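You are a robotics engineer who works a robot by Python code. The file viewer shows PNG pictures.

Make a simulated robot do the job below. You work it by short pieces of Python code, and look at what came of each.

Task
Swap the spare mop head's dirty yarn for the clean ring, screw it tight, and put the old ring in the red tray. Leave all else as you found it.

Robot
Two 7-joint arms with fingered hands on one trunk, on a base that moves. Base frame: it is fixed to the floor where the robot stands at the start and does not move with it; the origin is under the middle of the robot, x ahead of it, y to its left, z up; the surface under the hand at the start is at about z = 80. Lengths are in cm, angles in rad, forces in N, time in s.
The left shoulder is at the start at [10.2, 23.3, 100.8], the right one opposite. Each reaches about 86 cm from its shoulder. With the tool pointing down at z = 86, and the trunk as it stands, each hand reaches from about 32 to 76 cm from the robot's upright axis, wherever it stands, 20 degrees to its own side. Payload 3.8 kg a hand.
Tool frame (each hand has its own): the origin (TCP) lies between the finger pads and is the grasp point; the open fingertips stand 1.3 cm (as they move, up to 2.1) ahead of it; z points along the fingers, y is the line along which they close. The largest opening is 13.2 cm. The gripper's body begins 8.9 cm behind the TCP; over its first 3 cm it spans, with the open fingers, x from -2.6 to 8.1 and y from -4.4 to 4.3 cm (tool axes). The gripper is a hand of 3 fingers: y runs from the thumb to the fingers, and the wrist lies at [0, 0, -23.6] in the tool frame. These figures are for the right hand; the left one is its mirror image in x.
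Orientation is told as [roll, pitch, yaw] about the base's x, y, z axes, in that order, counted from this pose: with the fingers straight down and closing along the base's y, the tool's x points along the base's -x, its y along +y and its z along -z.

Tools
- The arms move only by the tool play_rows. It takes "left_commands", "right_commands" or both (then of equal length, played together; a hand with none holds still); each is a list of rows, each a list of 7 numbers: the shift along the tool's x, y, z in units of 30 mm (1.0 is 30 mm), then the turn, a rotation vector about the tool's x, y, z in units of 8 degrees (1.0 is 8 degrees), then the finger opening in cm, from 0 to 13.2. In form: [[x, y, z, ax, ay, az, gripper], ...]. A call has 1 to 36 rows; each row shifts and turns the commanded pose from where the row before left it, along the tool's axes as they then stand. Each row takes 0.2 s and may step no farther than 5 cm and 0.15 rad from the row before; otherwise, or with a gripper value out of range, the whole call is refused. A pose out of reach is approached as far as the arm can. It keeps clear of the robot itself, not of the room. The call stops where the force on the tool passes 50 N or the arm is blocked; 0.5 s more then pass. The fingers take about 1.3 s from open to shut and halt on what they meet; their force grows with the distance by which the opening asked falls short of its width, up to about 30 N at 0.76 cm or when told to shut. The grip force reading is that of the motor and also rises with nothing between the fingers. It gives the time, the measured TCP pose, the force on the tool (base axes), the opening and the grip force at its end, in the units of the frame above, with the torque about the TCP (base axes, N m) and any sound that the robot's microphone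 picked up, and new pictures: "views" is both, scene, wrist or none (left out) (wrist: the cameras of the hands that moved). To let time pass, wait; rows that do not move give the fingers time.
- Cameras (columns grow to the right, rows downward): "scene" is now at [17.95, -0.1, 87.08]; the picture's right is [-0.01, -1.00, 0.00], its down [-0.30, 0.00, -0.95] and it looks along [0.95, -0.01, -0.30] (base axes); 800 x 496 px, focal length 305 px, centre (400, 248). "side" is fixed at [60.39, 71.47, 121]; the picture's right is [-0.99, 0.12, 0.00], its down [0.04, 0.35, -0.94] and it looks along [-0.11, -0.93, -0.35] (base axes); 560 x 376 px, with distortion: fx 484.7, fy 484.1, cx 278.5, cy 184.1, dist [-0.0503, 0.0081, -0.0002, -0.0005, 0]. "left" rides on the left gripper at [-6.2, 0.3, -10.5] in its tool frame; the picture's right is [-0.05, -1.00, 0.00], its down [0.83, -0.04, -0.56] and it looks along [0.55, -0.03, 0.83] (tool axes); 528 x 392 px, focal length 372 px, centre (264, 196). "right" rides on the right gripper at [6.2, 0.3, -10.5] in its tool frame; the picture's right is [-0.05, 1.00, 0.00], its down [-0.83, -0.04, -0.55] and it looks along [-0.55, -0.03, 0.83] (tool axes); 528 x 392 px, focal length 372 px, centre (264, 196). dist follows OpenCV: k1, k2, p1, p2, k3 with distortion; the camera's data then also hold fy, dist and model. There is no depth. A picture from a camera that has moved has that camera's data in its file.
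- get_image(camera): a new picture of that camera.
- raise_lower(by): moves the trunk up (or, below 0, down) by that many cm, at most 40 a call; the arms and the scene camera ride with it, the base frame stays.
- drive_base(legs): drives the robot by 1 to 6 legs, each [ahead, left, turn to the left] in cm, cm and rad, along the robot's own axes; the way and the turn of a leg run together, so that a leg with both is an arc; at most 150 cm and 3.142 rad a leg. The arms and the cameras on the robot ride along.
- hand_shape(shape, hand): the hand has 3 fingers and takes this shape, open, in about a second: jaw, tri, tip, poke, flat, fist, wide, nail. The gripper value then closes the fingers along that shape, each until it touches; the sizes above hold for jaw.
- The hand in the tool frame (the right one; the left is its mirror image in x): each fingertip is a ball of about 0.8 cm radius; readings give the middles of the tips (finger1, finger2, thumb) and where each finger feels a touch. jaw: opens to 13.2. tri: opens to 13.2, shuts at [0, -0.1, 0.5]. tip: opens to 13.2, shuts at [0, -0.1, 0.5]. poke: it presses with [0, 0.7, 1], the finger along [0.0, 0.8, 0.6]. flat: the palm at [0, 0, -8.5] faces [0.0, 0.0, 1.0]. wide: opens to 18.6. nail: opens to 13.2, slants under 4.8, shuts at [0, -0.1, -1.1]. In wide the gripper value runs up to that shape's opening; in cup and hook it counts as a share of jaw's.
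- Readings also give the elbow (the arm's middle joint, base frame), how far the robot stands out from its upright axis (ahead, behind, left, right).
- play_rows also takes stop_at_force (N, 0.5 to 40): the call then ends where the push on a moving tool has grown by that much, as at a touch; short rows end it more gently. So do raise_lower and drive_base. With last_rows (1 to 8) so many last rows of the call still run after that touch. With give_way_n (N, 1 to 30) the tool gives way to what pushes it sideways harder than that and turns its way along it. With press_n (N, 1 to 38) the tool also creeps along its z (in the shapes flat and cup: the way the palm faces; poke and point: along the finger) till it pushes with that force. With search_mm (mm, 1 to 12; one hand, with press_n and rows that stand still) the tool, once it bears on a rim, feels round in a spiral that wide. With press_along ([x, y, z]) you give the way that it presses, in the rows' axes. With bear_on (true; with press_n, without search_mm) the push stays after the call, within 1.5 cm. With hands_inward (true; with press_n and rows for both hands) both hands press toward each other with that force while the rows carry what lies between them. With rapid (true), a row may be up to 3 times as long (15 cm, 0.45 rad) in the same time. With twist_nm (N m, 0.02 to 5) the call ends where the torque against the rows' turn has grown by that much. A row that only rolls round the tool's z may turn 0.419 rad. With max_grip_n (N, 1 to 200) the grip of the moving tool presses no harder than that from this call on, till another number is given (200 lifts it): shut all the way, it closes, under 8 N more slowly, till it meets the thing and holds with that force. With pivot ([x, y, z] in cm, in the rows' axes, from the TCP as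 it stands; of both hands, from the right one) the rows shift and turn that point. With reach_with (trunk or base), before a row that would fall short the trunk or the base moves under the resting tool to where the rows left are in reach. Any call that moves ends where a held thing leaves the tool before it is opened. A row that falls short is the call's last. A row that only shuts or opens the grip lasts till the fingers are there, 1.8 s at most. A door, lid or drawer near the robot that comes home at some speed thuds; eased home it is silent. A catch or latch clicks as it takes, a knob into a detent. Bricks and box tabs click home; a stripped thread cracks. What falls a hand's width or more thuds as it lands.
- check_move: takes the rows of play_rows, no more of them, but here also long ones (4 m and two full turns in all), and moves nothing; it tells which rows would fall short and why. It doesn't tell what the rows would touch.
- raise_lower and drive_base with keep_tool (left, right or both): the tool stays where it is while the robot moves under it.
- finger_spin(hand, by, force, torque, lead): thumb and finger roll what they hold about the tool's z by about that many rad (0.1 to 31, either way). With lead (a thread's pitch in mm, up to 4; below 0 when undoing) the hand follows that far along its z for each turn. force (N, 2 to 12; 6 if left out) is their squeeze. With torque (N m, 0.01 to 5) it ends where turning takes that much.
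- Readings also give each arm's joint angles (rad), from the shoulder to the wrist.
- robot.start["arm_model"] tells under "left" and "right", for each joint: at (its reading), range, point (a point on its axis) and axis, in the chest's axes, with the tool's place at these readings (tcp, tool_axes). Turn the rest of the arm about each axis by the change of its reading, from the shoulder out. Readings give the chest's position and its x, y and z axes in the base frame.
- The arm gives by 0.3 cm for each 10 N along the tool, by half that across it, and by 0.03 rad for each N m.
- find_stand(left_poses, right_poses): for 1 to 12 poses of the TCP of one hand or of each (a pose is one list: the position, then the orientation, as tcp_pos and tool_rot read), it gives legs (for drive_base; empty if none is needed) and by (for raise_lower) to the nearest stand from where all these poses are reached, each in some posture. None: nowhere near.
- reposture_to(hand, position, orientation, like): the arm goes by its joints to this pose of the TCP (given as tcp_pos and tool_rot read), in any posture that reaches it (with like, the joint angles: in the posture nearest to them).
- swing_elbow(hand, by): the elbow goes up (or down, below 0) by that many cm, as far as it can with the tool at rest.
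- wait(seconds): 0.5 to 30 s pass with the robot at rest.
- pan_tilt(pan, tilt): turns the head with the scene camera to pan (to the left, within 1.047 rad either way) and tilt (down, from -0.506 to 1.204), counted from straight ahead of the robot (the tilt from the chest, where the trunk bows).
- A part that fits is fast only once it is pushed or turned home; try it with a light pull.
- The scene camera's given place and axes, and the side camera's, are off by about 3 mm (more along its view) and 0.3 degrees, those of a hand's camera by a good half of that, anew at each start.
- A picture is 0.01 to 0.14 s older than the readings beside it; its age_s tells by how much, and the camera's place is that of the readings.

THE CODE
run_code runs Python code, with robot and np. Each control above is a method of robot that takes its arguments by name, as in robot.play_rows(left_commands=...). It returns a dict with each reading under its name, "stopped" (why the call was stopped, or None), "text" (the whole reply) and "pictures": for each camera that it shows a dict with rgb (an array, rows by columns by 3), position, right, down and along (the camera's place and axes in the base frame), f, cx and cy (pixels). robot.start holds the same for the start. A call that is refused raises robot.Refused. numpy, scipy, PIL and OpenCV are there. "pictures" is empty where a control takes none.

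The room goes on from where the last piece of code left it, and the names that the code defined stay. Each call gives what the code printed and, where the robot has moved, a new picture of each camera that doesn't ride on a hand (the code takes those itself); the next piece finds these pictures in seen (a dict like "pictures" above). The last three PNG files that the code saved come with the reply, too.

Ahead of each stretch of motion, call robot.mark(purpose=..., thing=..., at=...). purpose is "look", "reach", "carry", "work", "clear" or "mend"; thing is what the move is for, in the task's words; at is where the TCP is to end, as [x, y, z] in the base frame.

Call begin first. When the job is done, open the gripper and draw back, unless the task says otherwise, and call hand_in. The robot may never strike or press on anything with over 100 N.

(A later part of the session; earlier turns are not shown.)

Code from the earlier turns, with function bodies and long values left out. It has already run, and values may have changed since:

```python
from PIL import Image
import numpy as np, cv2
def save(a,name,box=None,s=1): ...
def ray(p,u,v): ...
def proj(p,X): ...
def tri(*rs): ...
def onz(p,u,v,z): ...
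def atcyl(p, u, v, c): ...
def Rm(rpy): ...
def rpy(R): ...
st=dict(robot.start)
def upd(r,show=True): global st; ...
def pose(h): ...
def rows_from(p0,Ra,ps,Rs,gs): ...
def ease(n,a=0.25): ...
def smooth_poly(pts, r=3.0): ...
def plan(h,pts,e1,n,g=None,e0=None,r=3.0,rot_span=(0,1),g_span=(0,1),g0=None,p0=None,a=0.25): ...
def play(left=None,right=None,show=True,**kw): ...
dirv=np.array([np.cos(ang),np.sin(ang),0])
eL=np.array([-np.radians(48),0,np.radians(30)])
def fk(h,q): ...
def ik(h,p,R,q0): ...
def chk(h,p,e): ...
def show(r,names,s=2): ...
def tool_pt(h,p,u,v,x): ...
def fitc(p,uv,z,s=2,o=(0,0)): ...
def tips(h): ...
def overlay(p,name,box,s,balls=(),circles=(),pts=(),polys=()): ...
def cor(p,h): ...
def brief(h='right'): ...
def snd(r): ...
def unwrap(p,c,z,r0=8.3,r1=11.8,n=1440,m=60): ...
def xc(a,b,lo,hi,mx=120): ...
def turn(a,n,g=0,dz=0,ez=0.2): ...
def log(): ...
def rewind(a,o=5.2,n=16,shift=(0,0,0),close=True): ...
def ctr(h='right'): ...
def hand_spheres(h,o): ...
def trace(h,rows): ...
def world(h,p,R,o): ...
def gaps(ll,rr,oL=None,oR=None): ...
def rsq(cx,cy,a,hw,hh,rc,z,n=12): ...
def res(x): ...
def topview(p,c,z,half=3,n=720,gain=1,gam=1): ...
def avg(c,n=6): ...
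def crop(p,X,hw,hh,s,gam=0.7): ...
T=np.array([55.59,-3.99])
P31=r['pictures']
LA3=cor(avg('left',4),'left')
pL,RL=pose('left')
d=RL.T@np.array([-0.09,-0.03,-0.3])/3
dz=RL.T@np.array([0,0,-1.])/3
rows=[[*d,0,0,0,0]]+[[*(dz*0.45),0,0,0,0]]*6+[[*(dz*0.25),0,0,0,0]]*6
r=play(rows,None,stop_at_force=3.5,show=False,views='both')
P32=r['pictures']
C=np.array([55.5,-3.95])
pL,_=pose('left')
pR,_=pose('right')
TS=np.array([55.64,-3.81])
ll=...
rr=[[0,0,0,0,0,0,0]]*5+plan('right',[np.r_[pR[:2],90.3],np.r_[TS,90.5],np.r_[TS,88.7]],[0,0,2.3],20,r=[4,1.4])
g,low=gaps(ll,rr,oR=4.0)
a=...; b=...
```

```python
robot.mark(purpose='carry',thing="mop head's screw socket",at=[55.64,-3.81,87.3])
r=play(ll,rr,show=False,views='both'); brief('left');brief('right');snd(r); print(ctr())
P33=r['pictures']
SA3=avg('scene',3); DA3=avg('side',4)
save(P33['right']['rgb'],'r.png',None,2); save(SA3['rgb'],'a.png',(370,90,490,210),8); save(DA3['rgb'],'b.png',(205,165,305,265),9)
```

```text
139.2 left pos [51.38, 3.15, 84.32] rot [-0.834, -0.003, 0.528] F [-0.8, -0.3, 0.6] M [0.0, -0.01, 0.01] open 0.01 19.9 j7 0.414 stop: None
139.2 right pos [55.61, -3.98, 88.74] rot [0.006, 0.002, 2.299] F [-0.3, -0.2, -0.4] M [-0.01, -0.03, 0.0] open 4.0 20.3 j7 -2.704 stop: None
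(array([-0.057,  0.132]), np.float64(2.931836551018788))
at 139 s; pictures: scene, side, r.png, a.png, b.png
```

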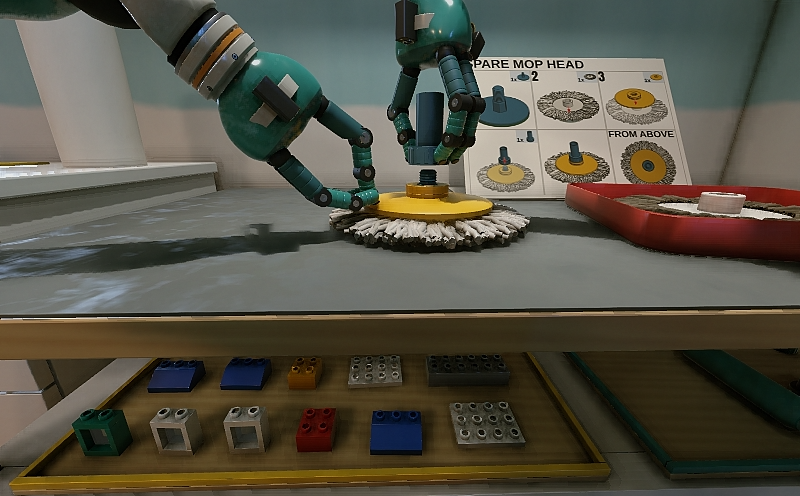

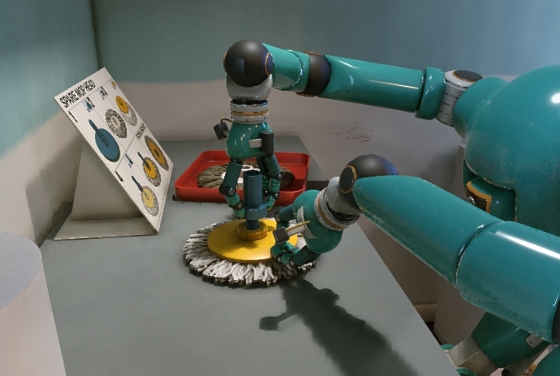

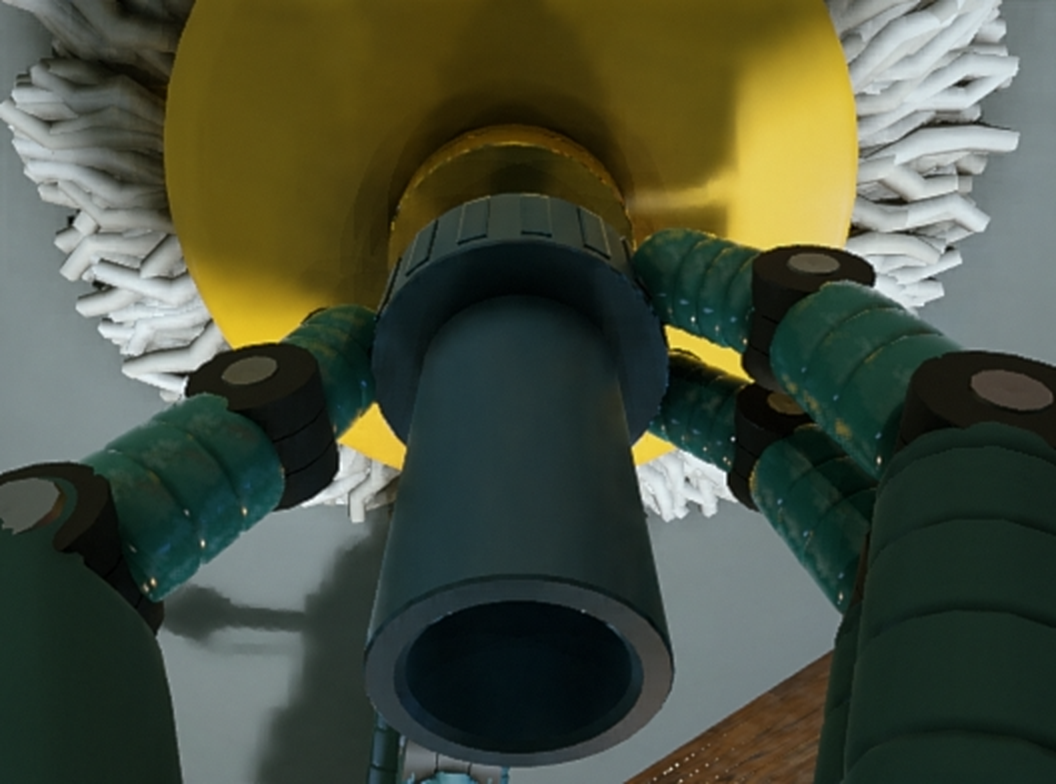

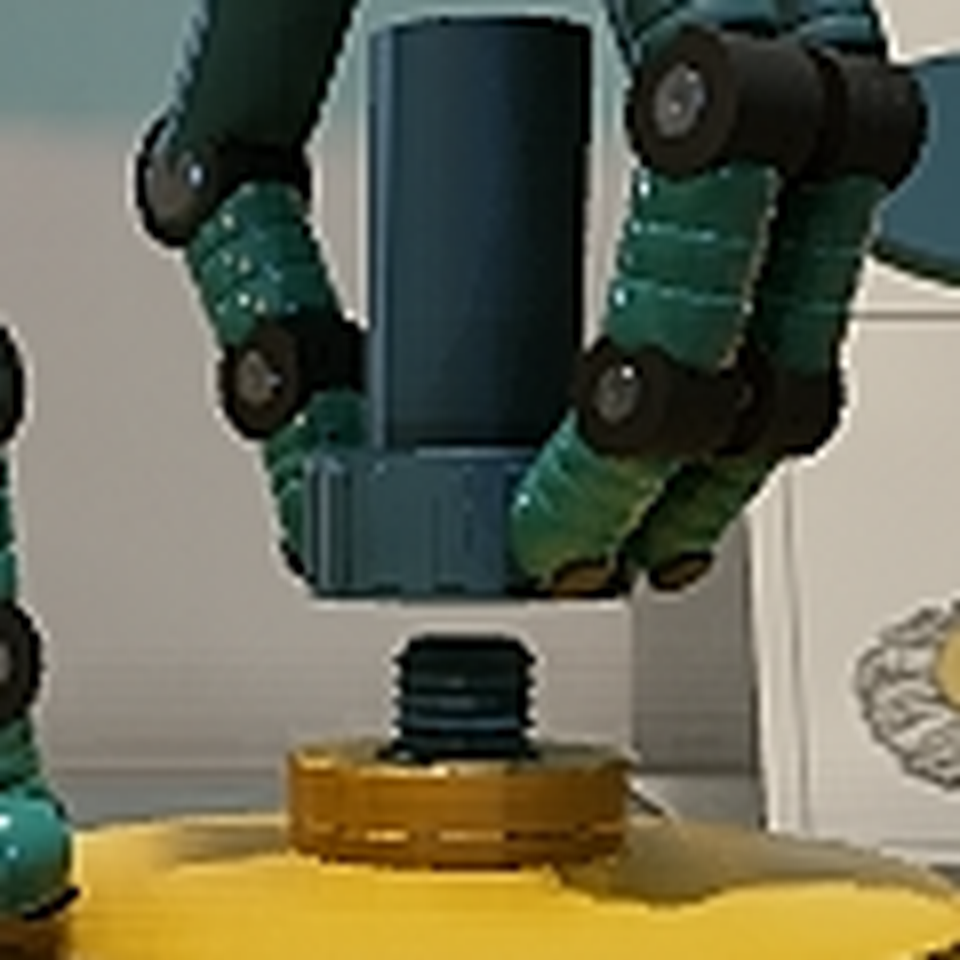

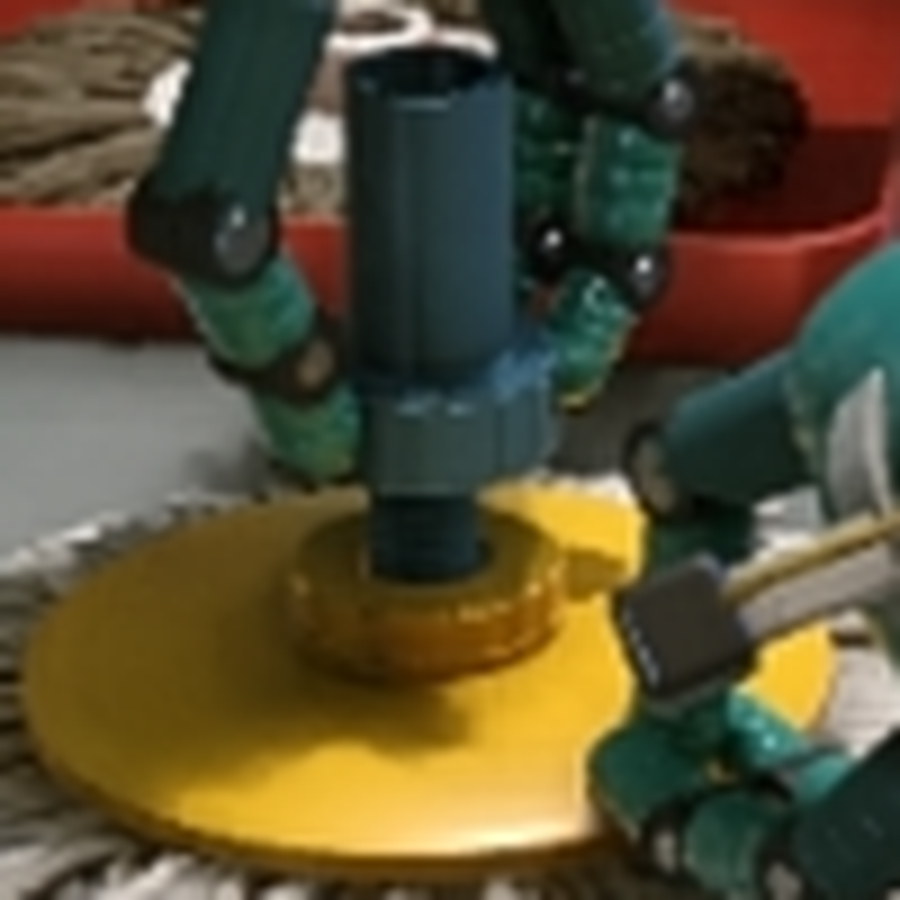

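```python
pR,RR=pose('right')
d=RR.T@np.array([0.13,0.07,-0.2])/3
dz=RR.T@np.array([0,0,-1.])/3
rows=[[*d,0,0,0,0]]+[[*(dz*0.2),0,0,0,0]]*10
r=play(None,rows,stop_at_force=3,max_grip_n=200,show=False,views='both'); brief('right');snd(r)
P34=r['pictures']
pL,RL=pose('left'); dn=RL.T@np.array([0,0,-1.])
robot.mark(purpose='work',thing='mop head (hold it down)',at=[51.4,3.15,83.55])
r=play([[0]*7]*4,None,press_n=2.5,press_along=[float(x) for x in dn],bear_on=True,max_grip_n=200,show=False,views='both'); brief('left'); print(st.get('left_touch')); brief('right')
P35=r['pictures']
save(P34['right']['rgb'],'r.png',None,2); save(P35['scene']['rgb'],'a.png',(290,65,550,265),4)
```

```text
141.2 right pos [55.66, -3.75, 87.73] rot [0.006, 0.004, 2.299] F [0.0, -1.2, 1.4] M [-0.06, -0.01, 0.02] open 3.92 29.5 j7 -2.704 stop: stopped in row 7 (right hand): the force on the tool changed by as much as was asked; the commanded pose now lies on the row's line, as far along as the tool got
142.4 left pos [51.29, 3.07, 84.16] rot [-0.832, -0.003, 0.528] F [0.5, 0.0, -0.5] M [-0.01, -0.01, 0.03] open 0.01 29.7 j7 0.417 stop: None
[[-0.95, 2.38, 0.49], [1.02, 2.44, 0.53], [0.08, -2.49, 0.38]]
142.4 right pos [55.66, -3.65, 87.72] rot [0.006, 0.004, 2.299] F [1.2, -1.9, -0.3] M [-0.01, 0.01, 0.0] open 3.92 30.2 j7 -2.704 stop: None
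at 143 s; pictures: scene, side, r.png, a.png
```

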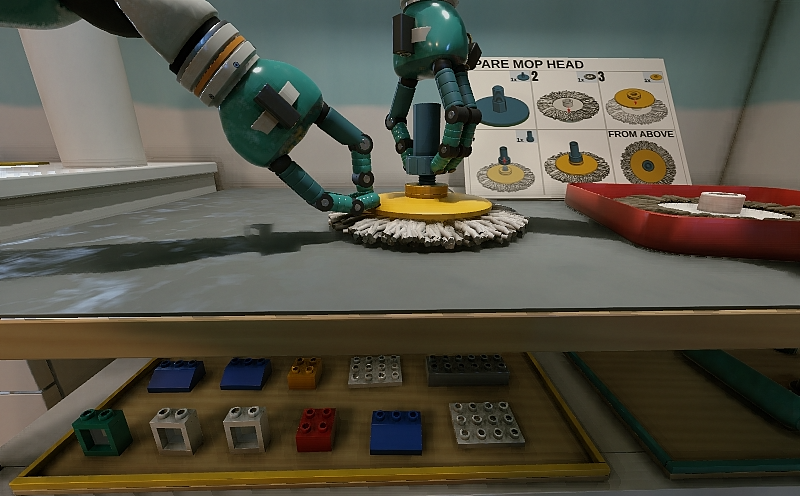

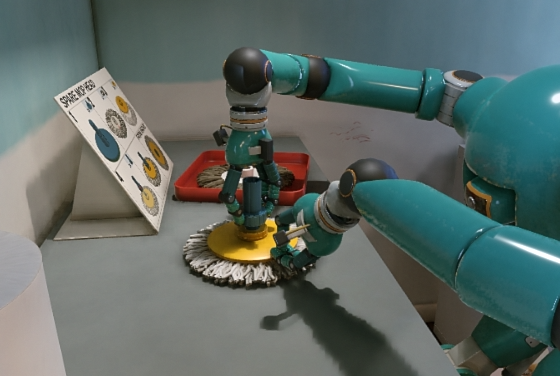

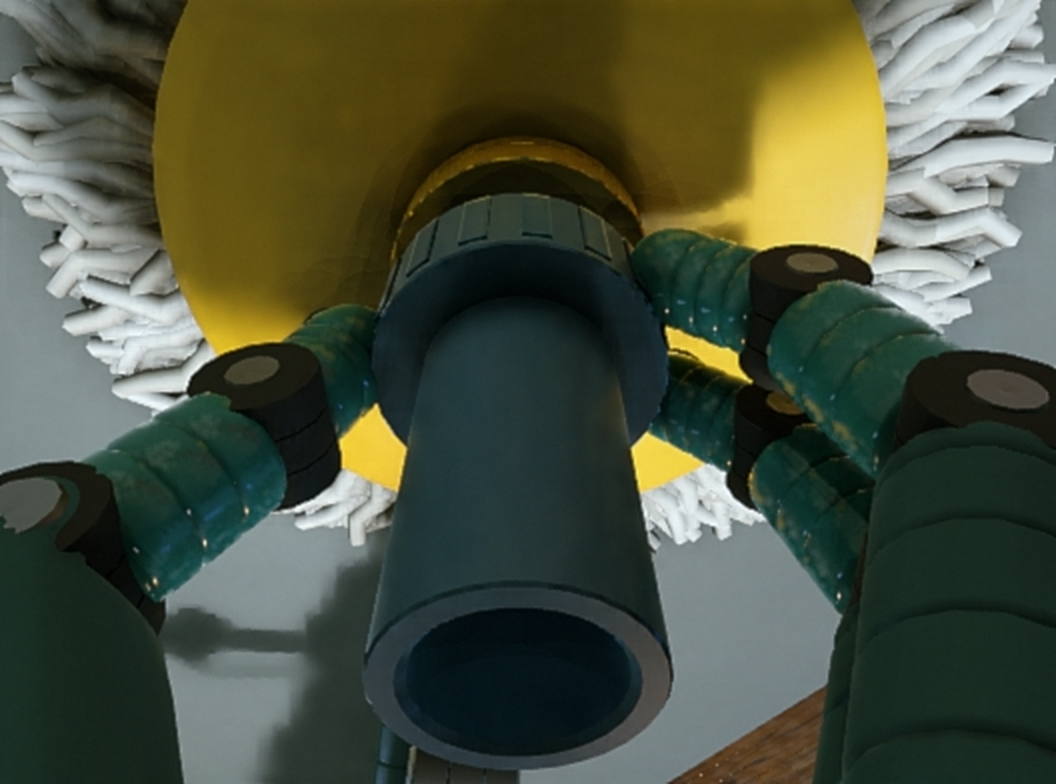

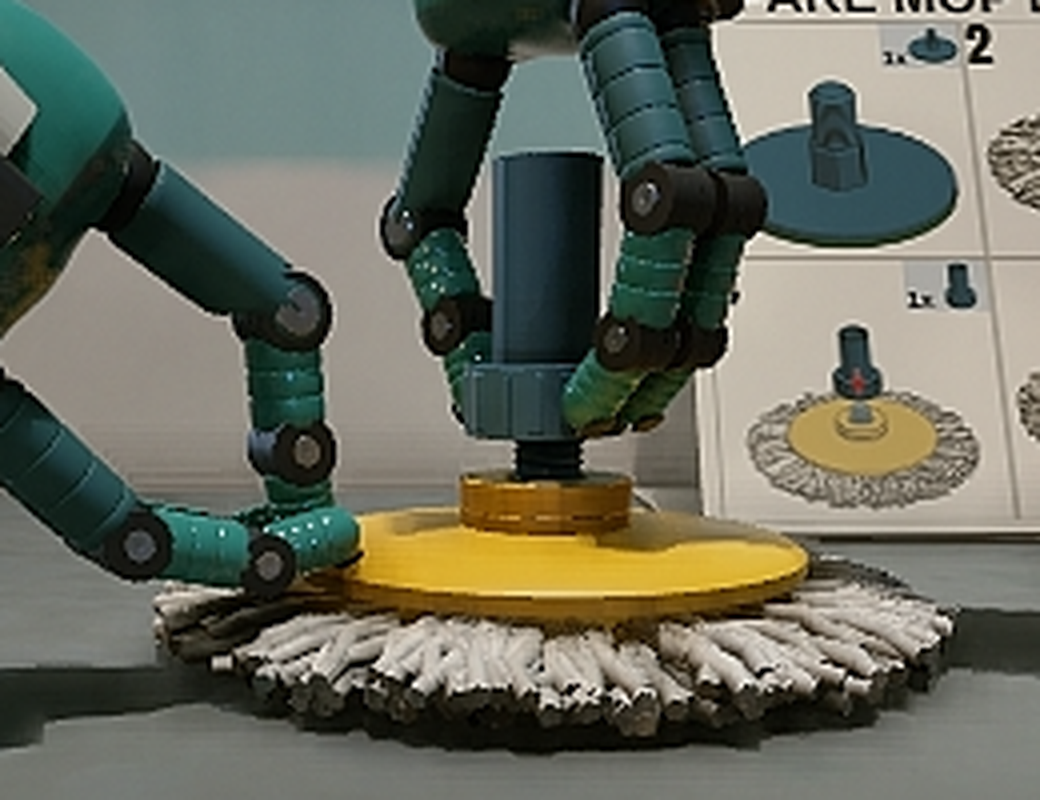

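```python
print([l for l in r['text'].split('\n') if 'press' in l])
r=play([[*(dn*0.25/3),0,0,0,0]]*2+[[0]*7]*3,None,press_n=2.5,press_along=[float(x) for x in dn],bear_on=True,show=False); brief('left'); print(r.get('left_touch'),[l for l in r['text'].split('\n') if 'press' in l])
robot.mark(purpose='work',thing="mop head's screw socket (screw tight)",at=[55.6,-3.8,86.5])
PIV=[-0.05,0.12,0]
r=play(None,turn(-5.3,36,ez=0),pivot=PIV,twist_nm=0.25,press_n=4,show=False,views='both')
brief('right');brief('left');snd(r)
P36=r['pictures']
save(P36['right']['rgb'],'r.png',None,2); save(P36['scene']['rgb'],'a.png',(290,65,550,265),4)
print(r['text'])
print(xc(unwrap(P35['scene'],(55.7,-3.9),81.8),unwrap(P36['scene'],(55.7,-3.9),81.8),160,230))
```

```text
['left_still pressing with: 2.5']
145.2 left pos [51.29, 3.14, 83.79] rot [-0.835, -0.003, 0.527] F [-0.7, 1.0, 2.7] M [-0.04, -0.05, 0.01] open 0.01 26.9 j7 0.415 stop: None
None ['left_still pressing with: 2.5']
153.3 right pos [55.62, -3.48, 87.02] rot [0.002, 0.003, -3.006] F [1.5, -0.5, 2.4] M [0.0, 0.01, 0.02] open 3.92 30.1 j7 2.615 stop: None
153.3 left pos [51.37, 3.23, 84.0] rot [-0.835, -0.005, 0.527] F [-1.4, 0.0, 4.2] M [-0.03, -0.01, 0.01] open 0.01 8.3 j7 0.415 stop: None
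time: 153.3
left_tcp_pos: [51.37, 3.23, 84.0]
left_tool_rot: [-0.835, -0.005, 0.527]
left_force: [-1.4, 0.0, 4.2]
left_still pressing with: 2.5
left_moment: [-0.03, -0.01, 0.01]
left_opening: 0.01
left_grasp_force: 8.3
left_shape: jaw
left_fingertips: [[-1.15, 0.11, 0.38], [1.14, 0.14, 0.33], [0.0, -0.29, 0.25]]
left_joint angles: [1.66, 1.265, -1.065, 2.213, -1.936, 0.784, 0.415]
left_elbow: [32.36, 46.68, 99.47]
right_tcp_pos: [55.62, -3.48, 87.02]
right_tool_rot: [0.002, 0.003, -3.006]
right_force: [1.5, -0.5, 2.4]
right_moment: [0.0, 0.01, 0.02]
right_opening: 3.92
right_grasp_force: 30.1
right_shape: jaw
right_fingertips: [[1.19, 2.68, 0.43], [-1.18, 2.84, 0.53], [0.04, -2.68, 0.43]]
right_touch: [[0.91, 2.32, 0.41], [-0.89, 2.22, 0.56], [0.05, -2.19, 0.4]]
right_joint angles: [2.096, 0.74, -1.14, 1.447, 1.614, -1.758, 2.615]
right_elbow: [41.73, -29.55, 104.97]
right joints allow a turn about the tool's z of: [0.349, -5.585]
trunk travel left (down, up): [-31.7, 16.5]
robot x, y, heading: [-0.06, 0.3, -0.002]
stands out: [64.4, 28.6, 52.9, 36.2]
chest position: [5.28, -0.02, 101.7]
chest axes: [[0.8529, 0.0, -0.522], [0.0, 1.0, 0.0], [0.522, 0.0, 0.8529]]
head pan, tilt: [-0.01, 0.309]
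(-0.5, 0.93)
at 154 s; pictures: scene, side, r.png, a.png
```

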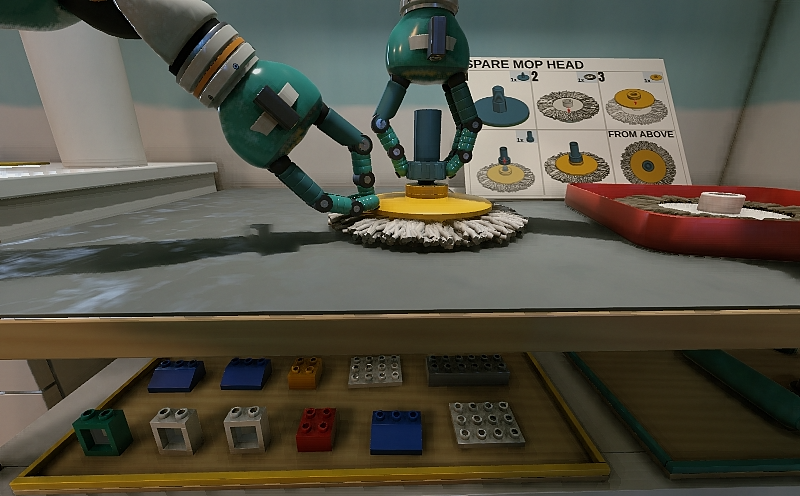

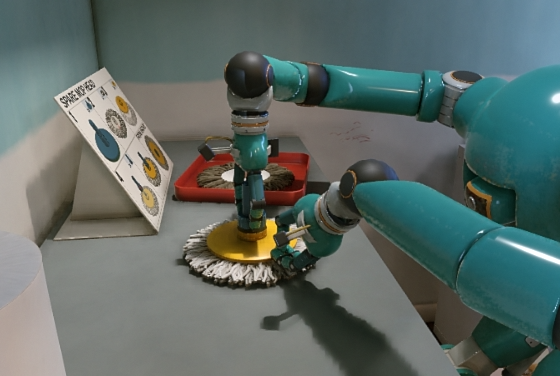

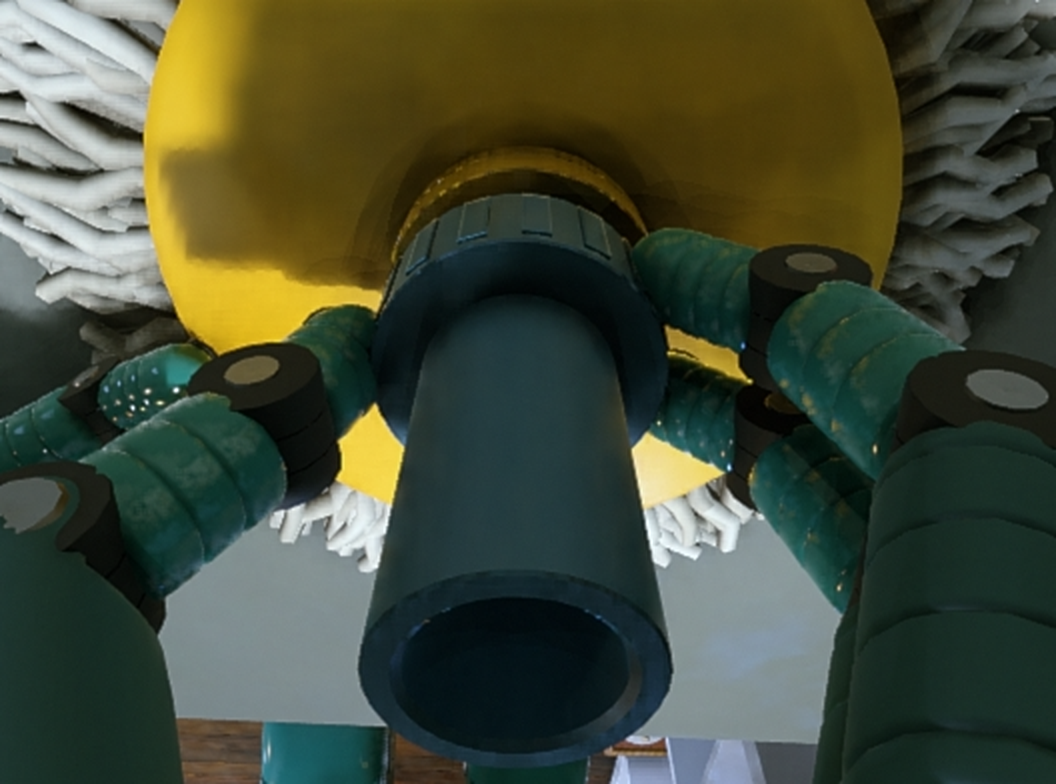

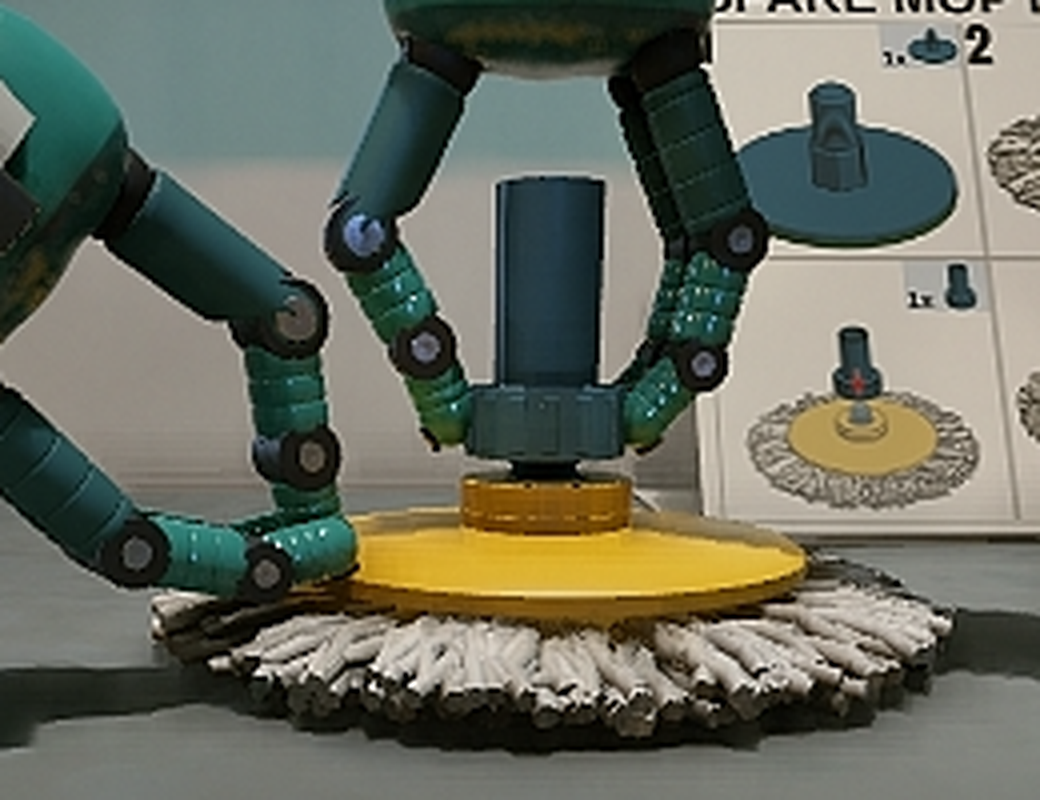

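```python
c,_=ctr(); print(c)
rows=rewind(5.3,shift=(float(c[0])*0.6,float(c[1])*0.7,0.0))
r=play(None,rows,show=False,views='both'); brief('right');brief('left');print(ctr()); snd(r)
P37=r['pictures']
c,_=ctr(); PIV=[float(c[0])*0.6,float(c[1])*0.8,0]
r=play(None,turn(-5.3,36,ez=0),pivot=PIV,twist_nm=0.2,press_n=3,show=False,views='both')
brief('right');brief('left');snd(r)
P38=r['pictures']
save(P37['scene']['rgb'],'b.png',(290,65,550,265),4); save(P38['scene']['rgb'],'a.png',(290,65,550,265),4)
print(xc(unwrap(P36['scene'],(55.7,-3.9),81.8),unwrap(P38['scene'],(55.7,-3.9),81.8),160,230))
```

```text
[-0.17   0.168]
160.9 right pos [55.63, -3.56, 86.84] rot [0.001, 0.001, 2.3] F [1.2, 0.8, -0.3] M [0.0, 0.0, -0.01] open 4.03 30.2 j7 -2.691 stop: None
160.9 left pos [51.37, 3.26, 83.75] rot [-0.832, -0.004, 0.527] F [-0.6, 0.7, 2.9] M [0.01, -0.02, -0.01] open 0.01 30.4 j7 0.415 stop: None
(array([0.395, 0.119]), np.float64(2.921576283829966))
168.8 right pos [55.4, -3.9, 86.53] rot [0.003, -0.002, -3.007] F [0.9, -0.1, 2.9] M [0.0, -0.02, 0.04] open 3.97 30.0 j7 2.613 stop: None
168.8 left pos [51.39, 3.23, 83.7] rot [-0.832, -0.004, 0.527] F [-1.1, 1.9, 3.5] M [0.0, 0.01, -0.04] open 0.01 30.0 j7 0.414 stop: None
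(0.25, 0.86)
at 169 s; pictures: scene, side, b.png, a.png
```

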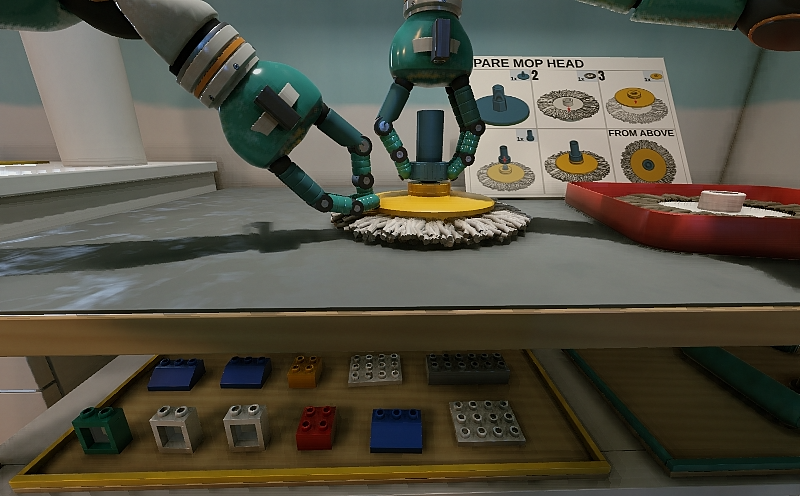

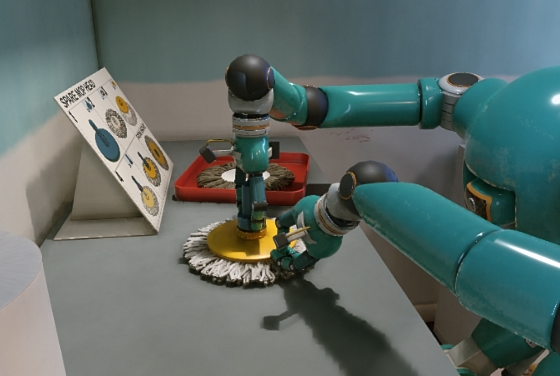

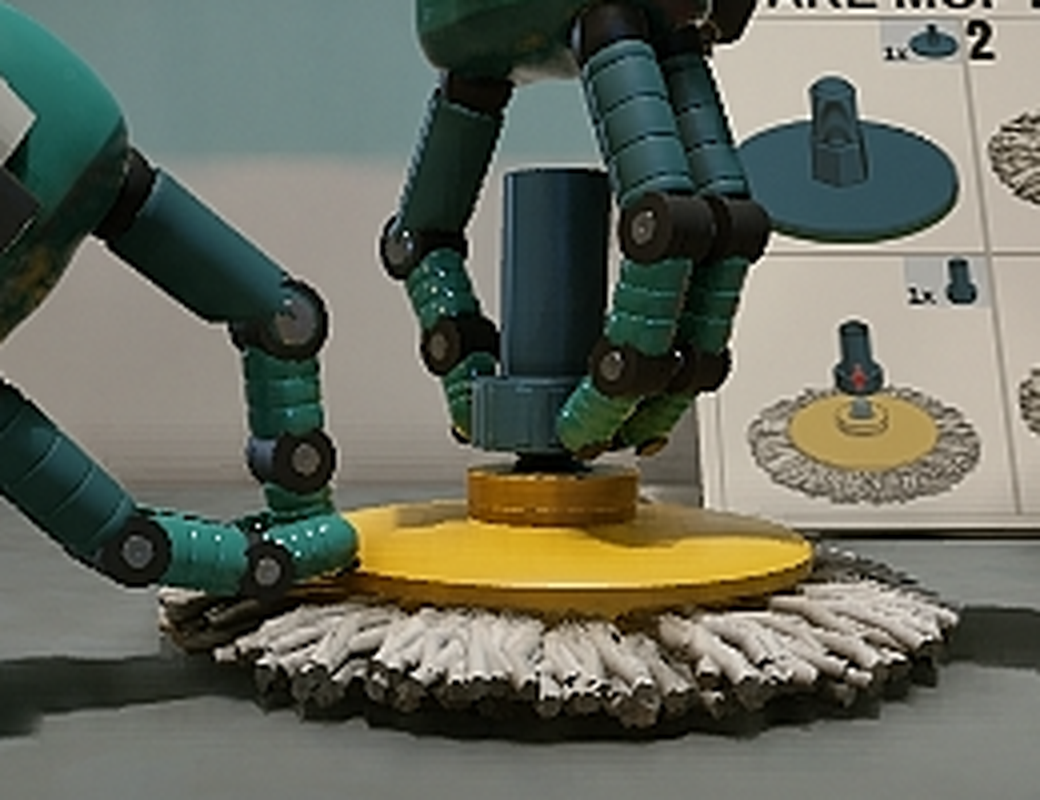

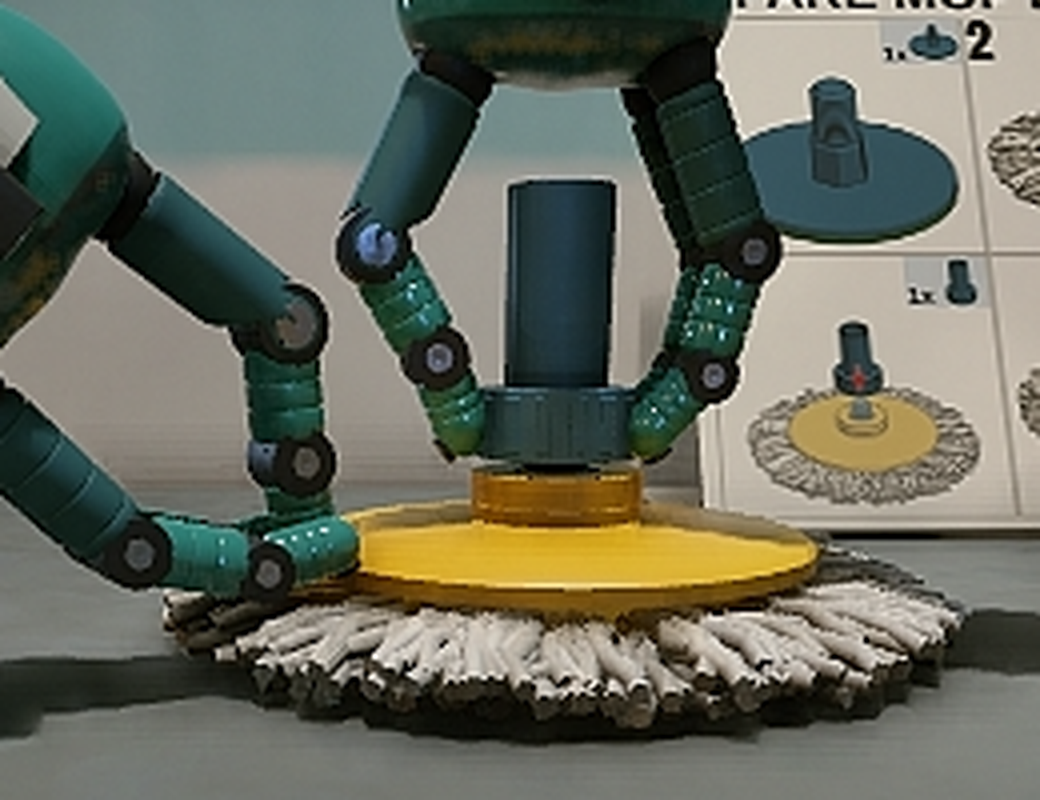

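```python
c,_=ctr(); print(c)
rows=rewind(5.3,shift=(float(c[0])*0.6,float(c[1])*0.7,-0.25))
r=play(None,rows,show=False,views='both'); brief('right');brief('left');print(ctr()); snd(r)
P39=r['pictures']
c,_=ctr(); PIV=[float(c[0])*0.6,float(c[1])*0.8,0]
r=play(None,turn(-5.3,36,ez=0),pivot=PIV,twist_nm=0.14,press_n=3,show=False,views='both')
brief('right');brief('left');snd(r)
P40=r['pictures']
save(P40['right']['rgb'],'r.png',None,2); save(P40['scene']['rgb'],'a.png',(290,65,550,265),4)
print(xc(unwrap(P38['scene'],(55.7,-4.1),81.8),unwrap(P40['scene'],(55.7,-4.1),81.8),160,230))
```

```text
[0.232 0.081]
175.0 right pos [55.49, -3.96, 86.63] rot [0.002, -0.001, 2.292] F [0.8, 0.4, -0.6] M [-0.02, 0.05, -0.06] open 3.98 30.3 j7 -2.686 stop: None
175.0 left pos [51.33, 3.39, 83.62] rot [-0.832, -0.004, 0.527] F [0.1, 0.2, 2.3] M [0.04, -0.02, 0.01] open 0.01 30.3 j7 0.414 stop: None
(array([0.098, 0.007]), np.float64(2.868440847772699))
183.5 right pos [55.34, -3.94, 86.35] rot [0.003, 0.005, -3.007] F [0.0, 1.7, 2.7] M [-0.04, -0.01, 0.03] open 3.97 30.0 j7 2.595 stop: None
183.5 left pos [51.34, 3.37, 83.62] rot [-0.832, -0.004, 0.527] F [-0.2, 1.5, 2.0] M [0.03, 0.01, -0.02] open 0.01 29.9 j7 0.414 stop: None
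(0.25, 0.87)
at 184 s; pictures: scene, side, r.png, a.png
```

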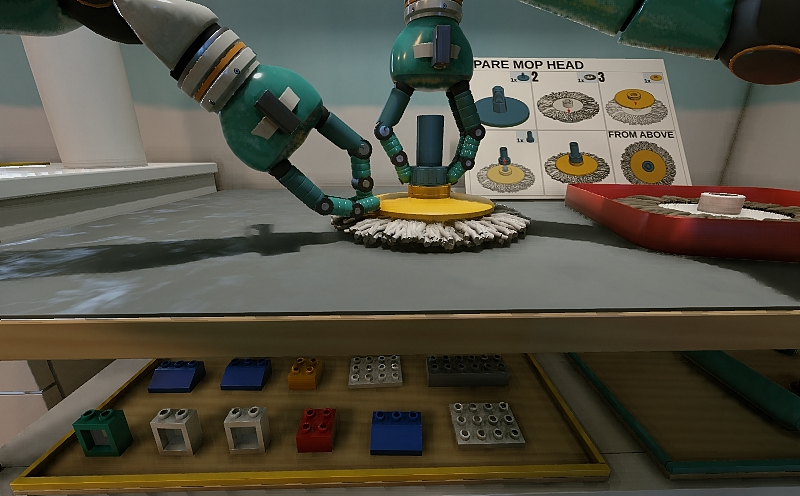

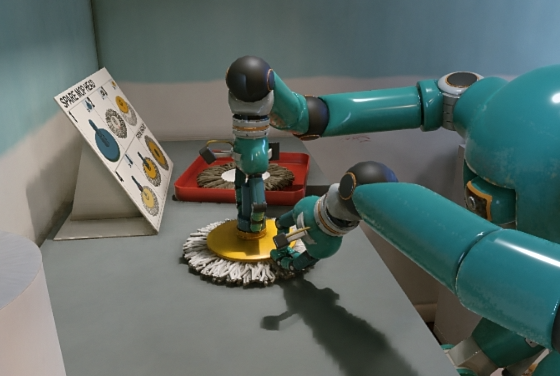

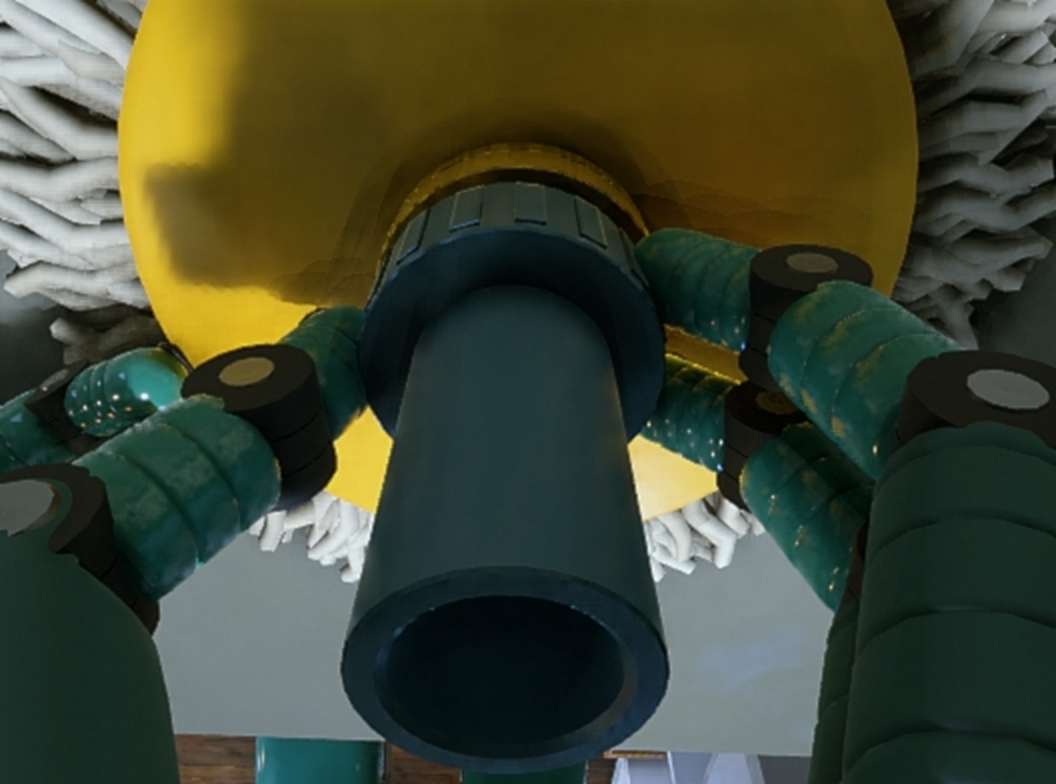

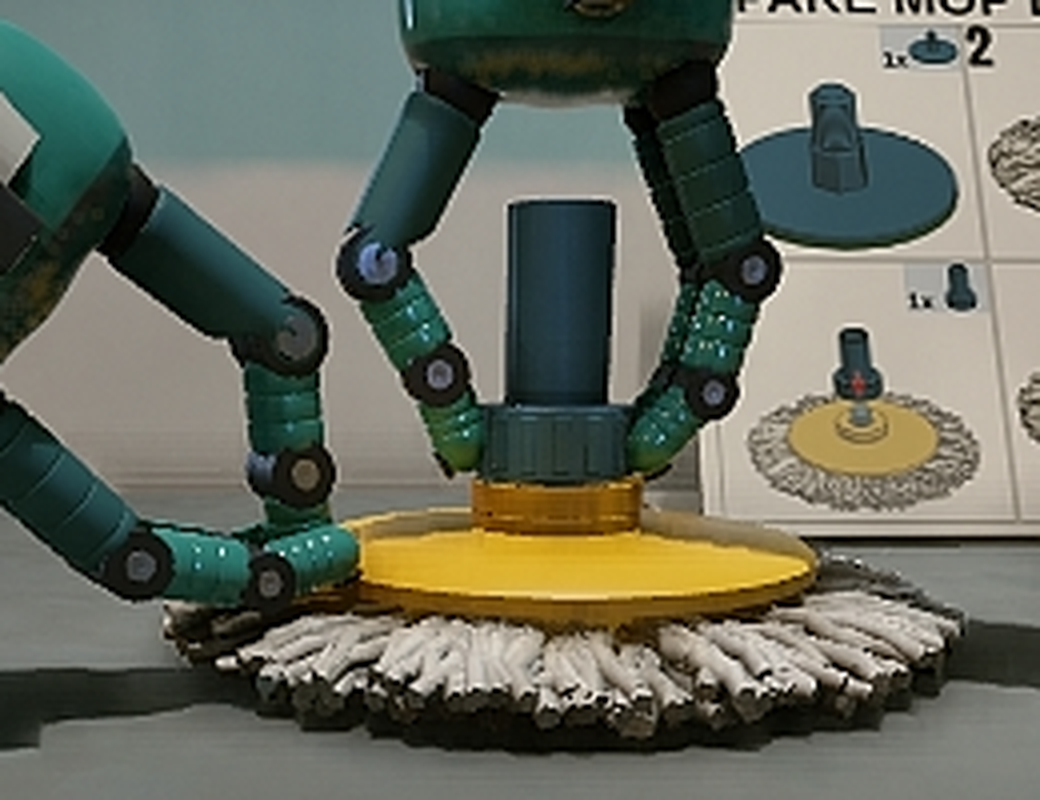

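```python
print(st['right_elbow'])
c,_=ctr(); print(c)
rows=rewind(4.2,n=13,shift=(float(c[0])*0.6,float(c[1])*0.7,-0.2))
r=play(None,rows,show=False); brief('right');print(ctr(),st['right_elbow']); snd(r)
pL,RL=pose('left'); dn=RL.T@np.array([0,0,-1.])
r=play([[0]*7]*4,None,press_n=11,press_along=[float(x) for x in dn],bear_on=True,show=False,views='scene'); brief('left');brief('right')
P41=r['pictures']; Y0=st['right_tool_rot'][2]
c,_=ctr(); PIV=[float(c[0])*0.6,float(c[1])*0.8,0]
r=play(None,turn(-3.6,36,ez=0),pivot=PIV,twist_nm=0.25,press_n=6,show=False,views='both')
brief('right');brief('left');snd(r)
P42=r['pictures']
save(P42['right']['rgb'],'r.png',None,2); save(P42['scene']['rgb'],'a.png',(290,65,550,265),4)
print(xc(unwrap(P41['scene'],(55.7,-4.1),81.8),unwrap(P42['scene'],(55.7,-4.1),81.8),160,230))
```

```text
[41.92, -27.8, 97.87]
[0.098 0.007]
189.0 right pos [55.48, -4.0, 86.35] rot [0.0, 0.001, 1.188] F [0.2, -0.2, -0.4] M [0.04, 0.08, -0.02] open 4.07 30.0 j7 -1.583 stop: None
(array([ 0.049, -0.086]), np.float64(2.854329538370006)) [41.6, -29.87, 103.7]
190.4 left pos [51.29, 3.27, 83.27] rot [-0.837, -0.006, 0.528] F [-0.9, 4.2, 10.0] M [0.17, 0.07, 0.0] open 0.01 29.9 j7 0.417 stop: None
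190.4 right pos [55.41, -4.01, 86.36] rot [0.0, 0.002, 1.188] F [0.2, -1.1, 0.2] M [0.01, 0.0, -0.02] open 4.02 30.1 j7 -1.583 stop: None
199.1 right pos [55.54, -4.04, 86.24] rot [0.004, 0.002, -2.402] F [1.9, -1.9, 8.7] M [-0.06, 0.0, 0.02] open 3.98 5.5 j7 1.998 stop: None
199.1 left pos [51.34, 3.31, 83.2] rot [-0.833, -0.006, 0.527] F [-2.4, 4.2, 9.6] M [0.12, 0.08, 0.02] open 0.01 28.0 j7 0.412 stop: None
(0.0, 0.53)
at 199 s; pictures: scene, side, r.png, a.png
```

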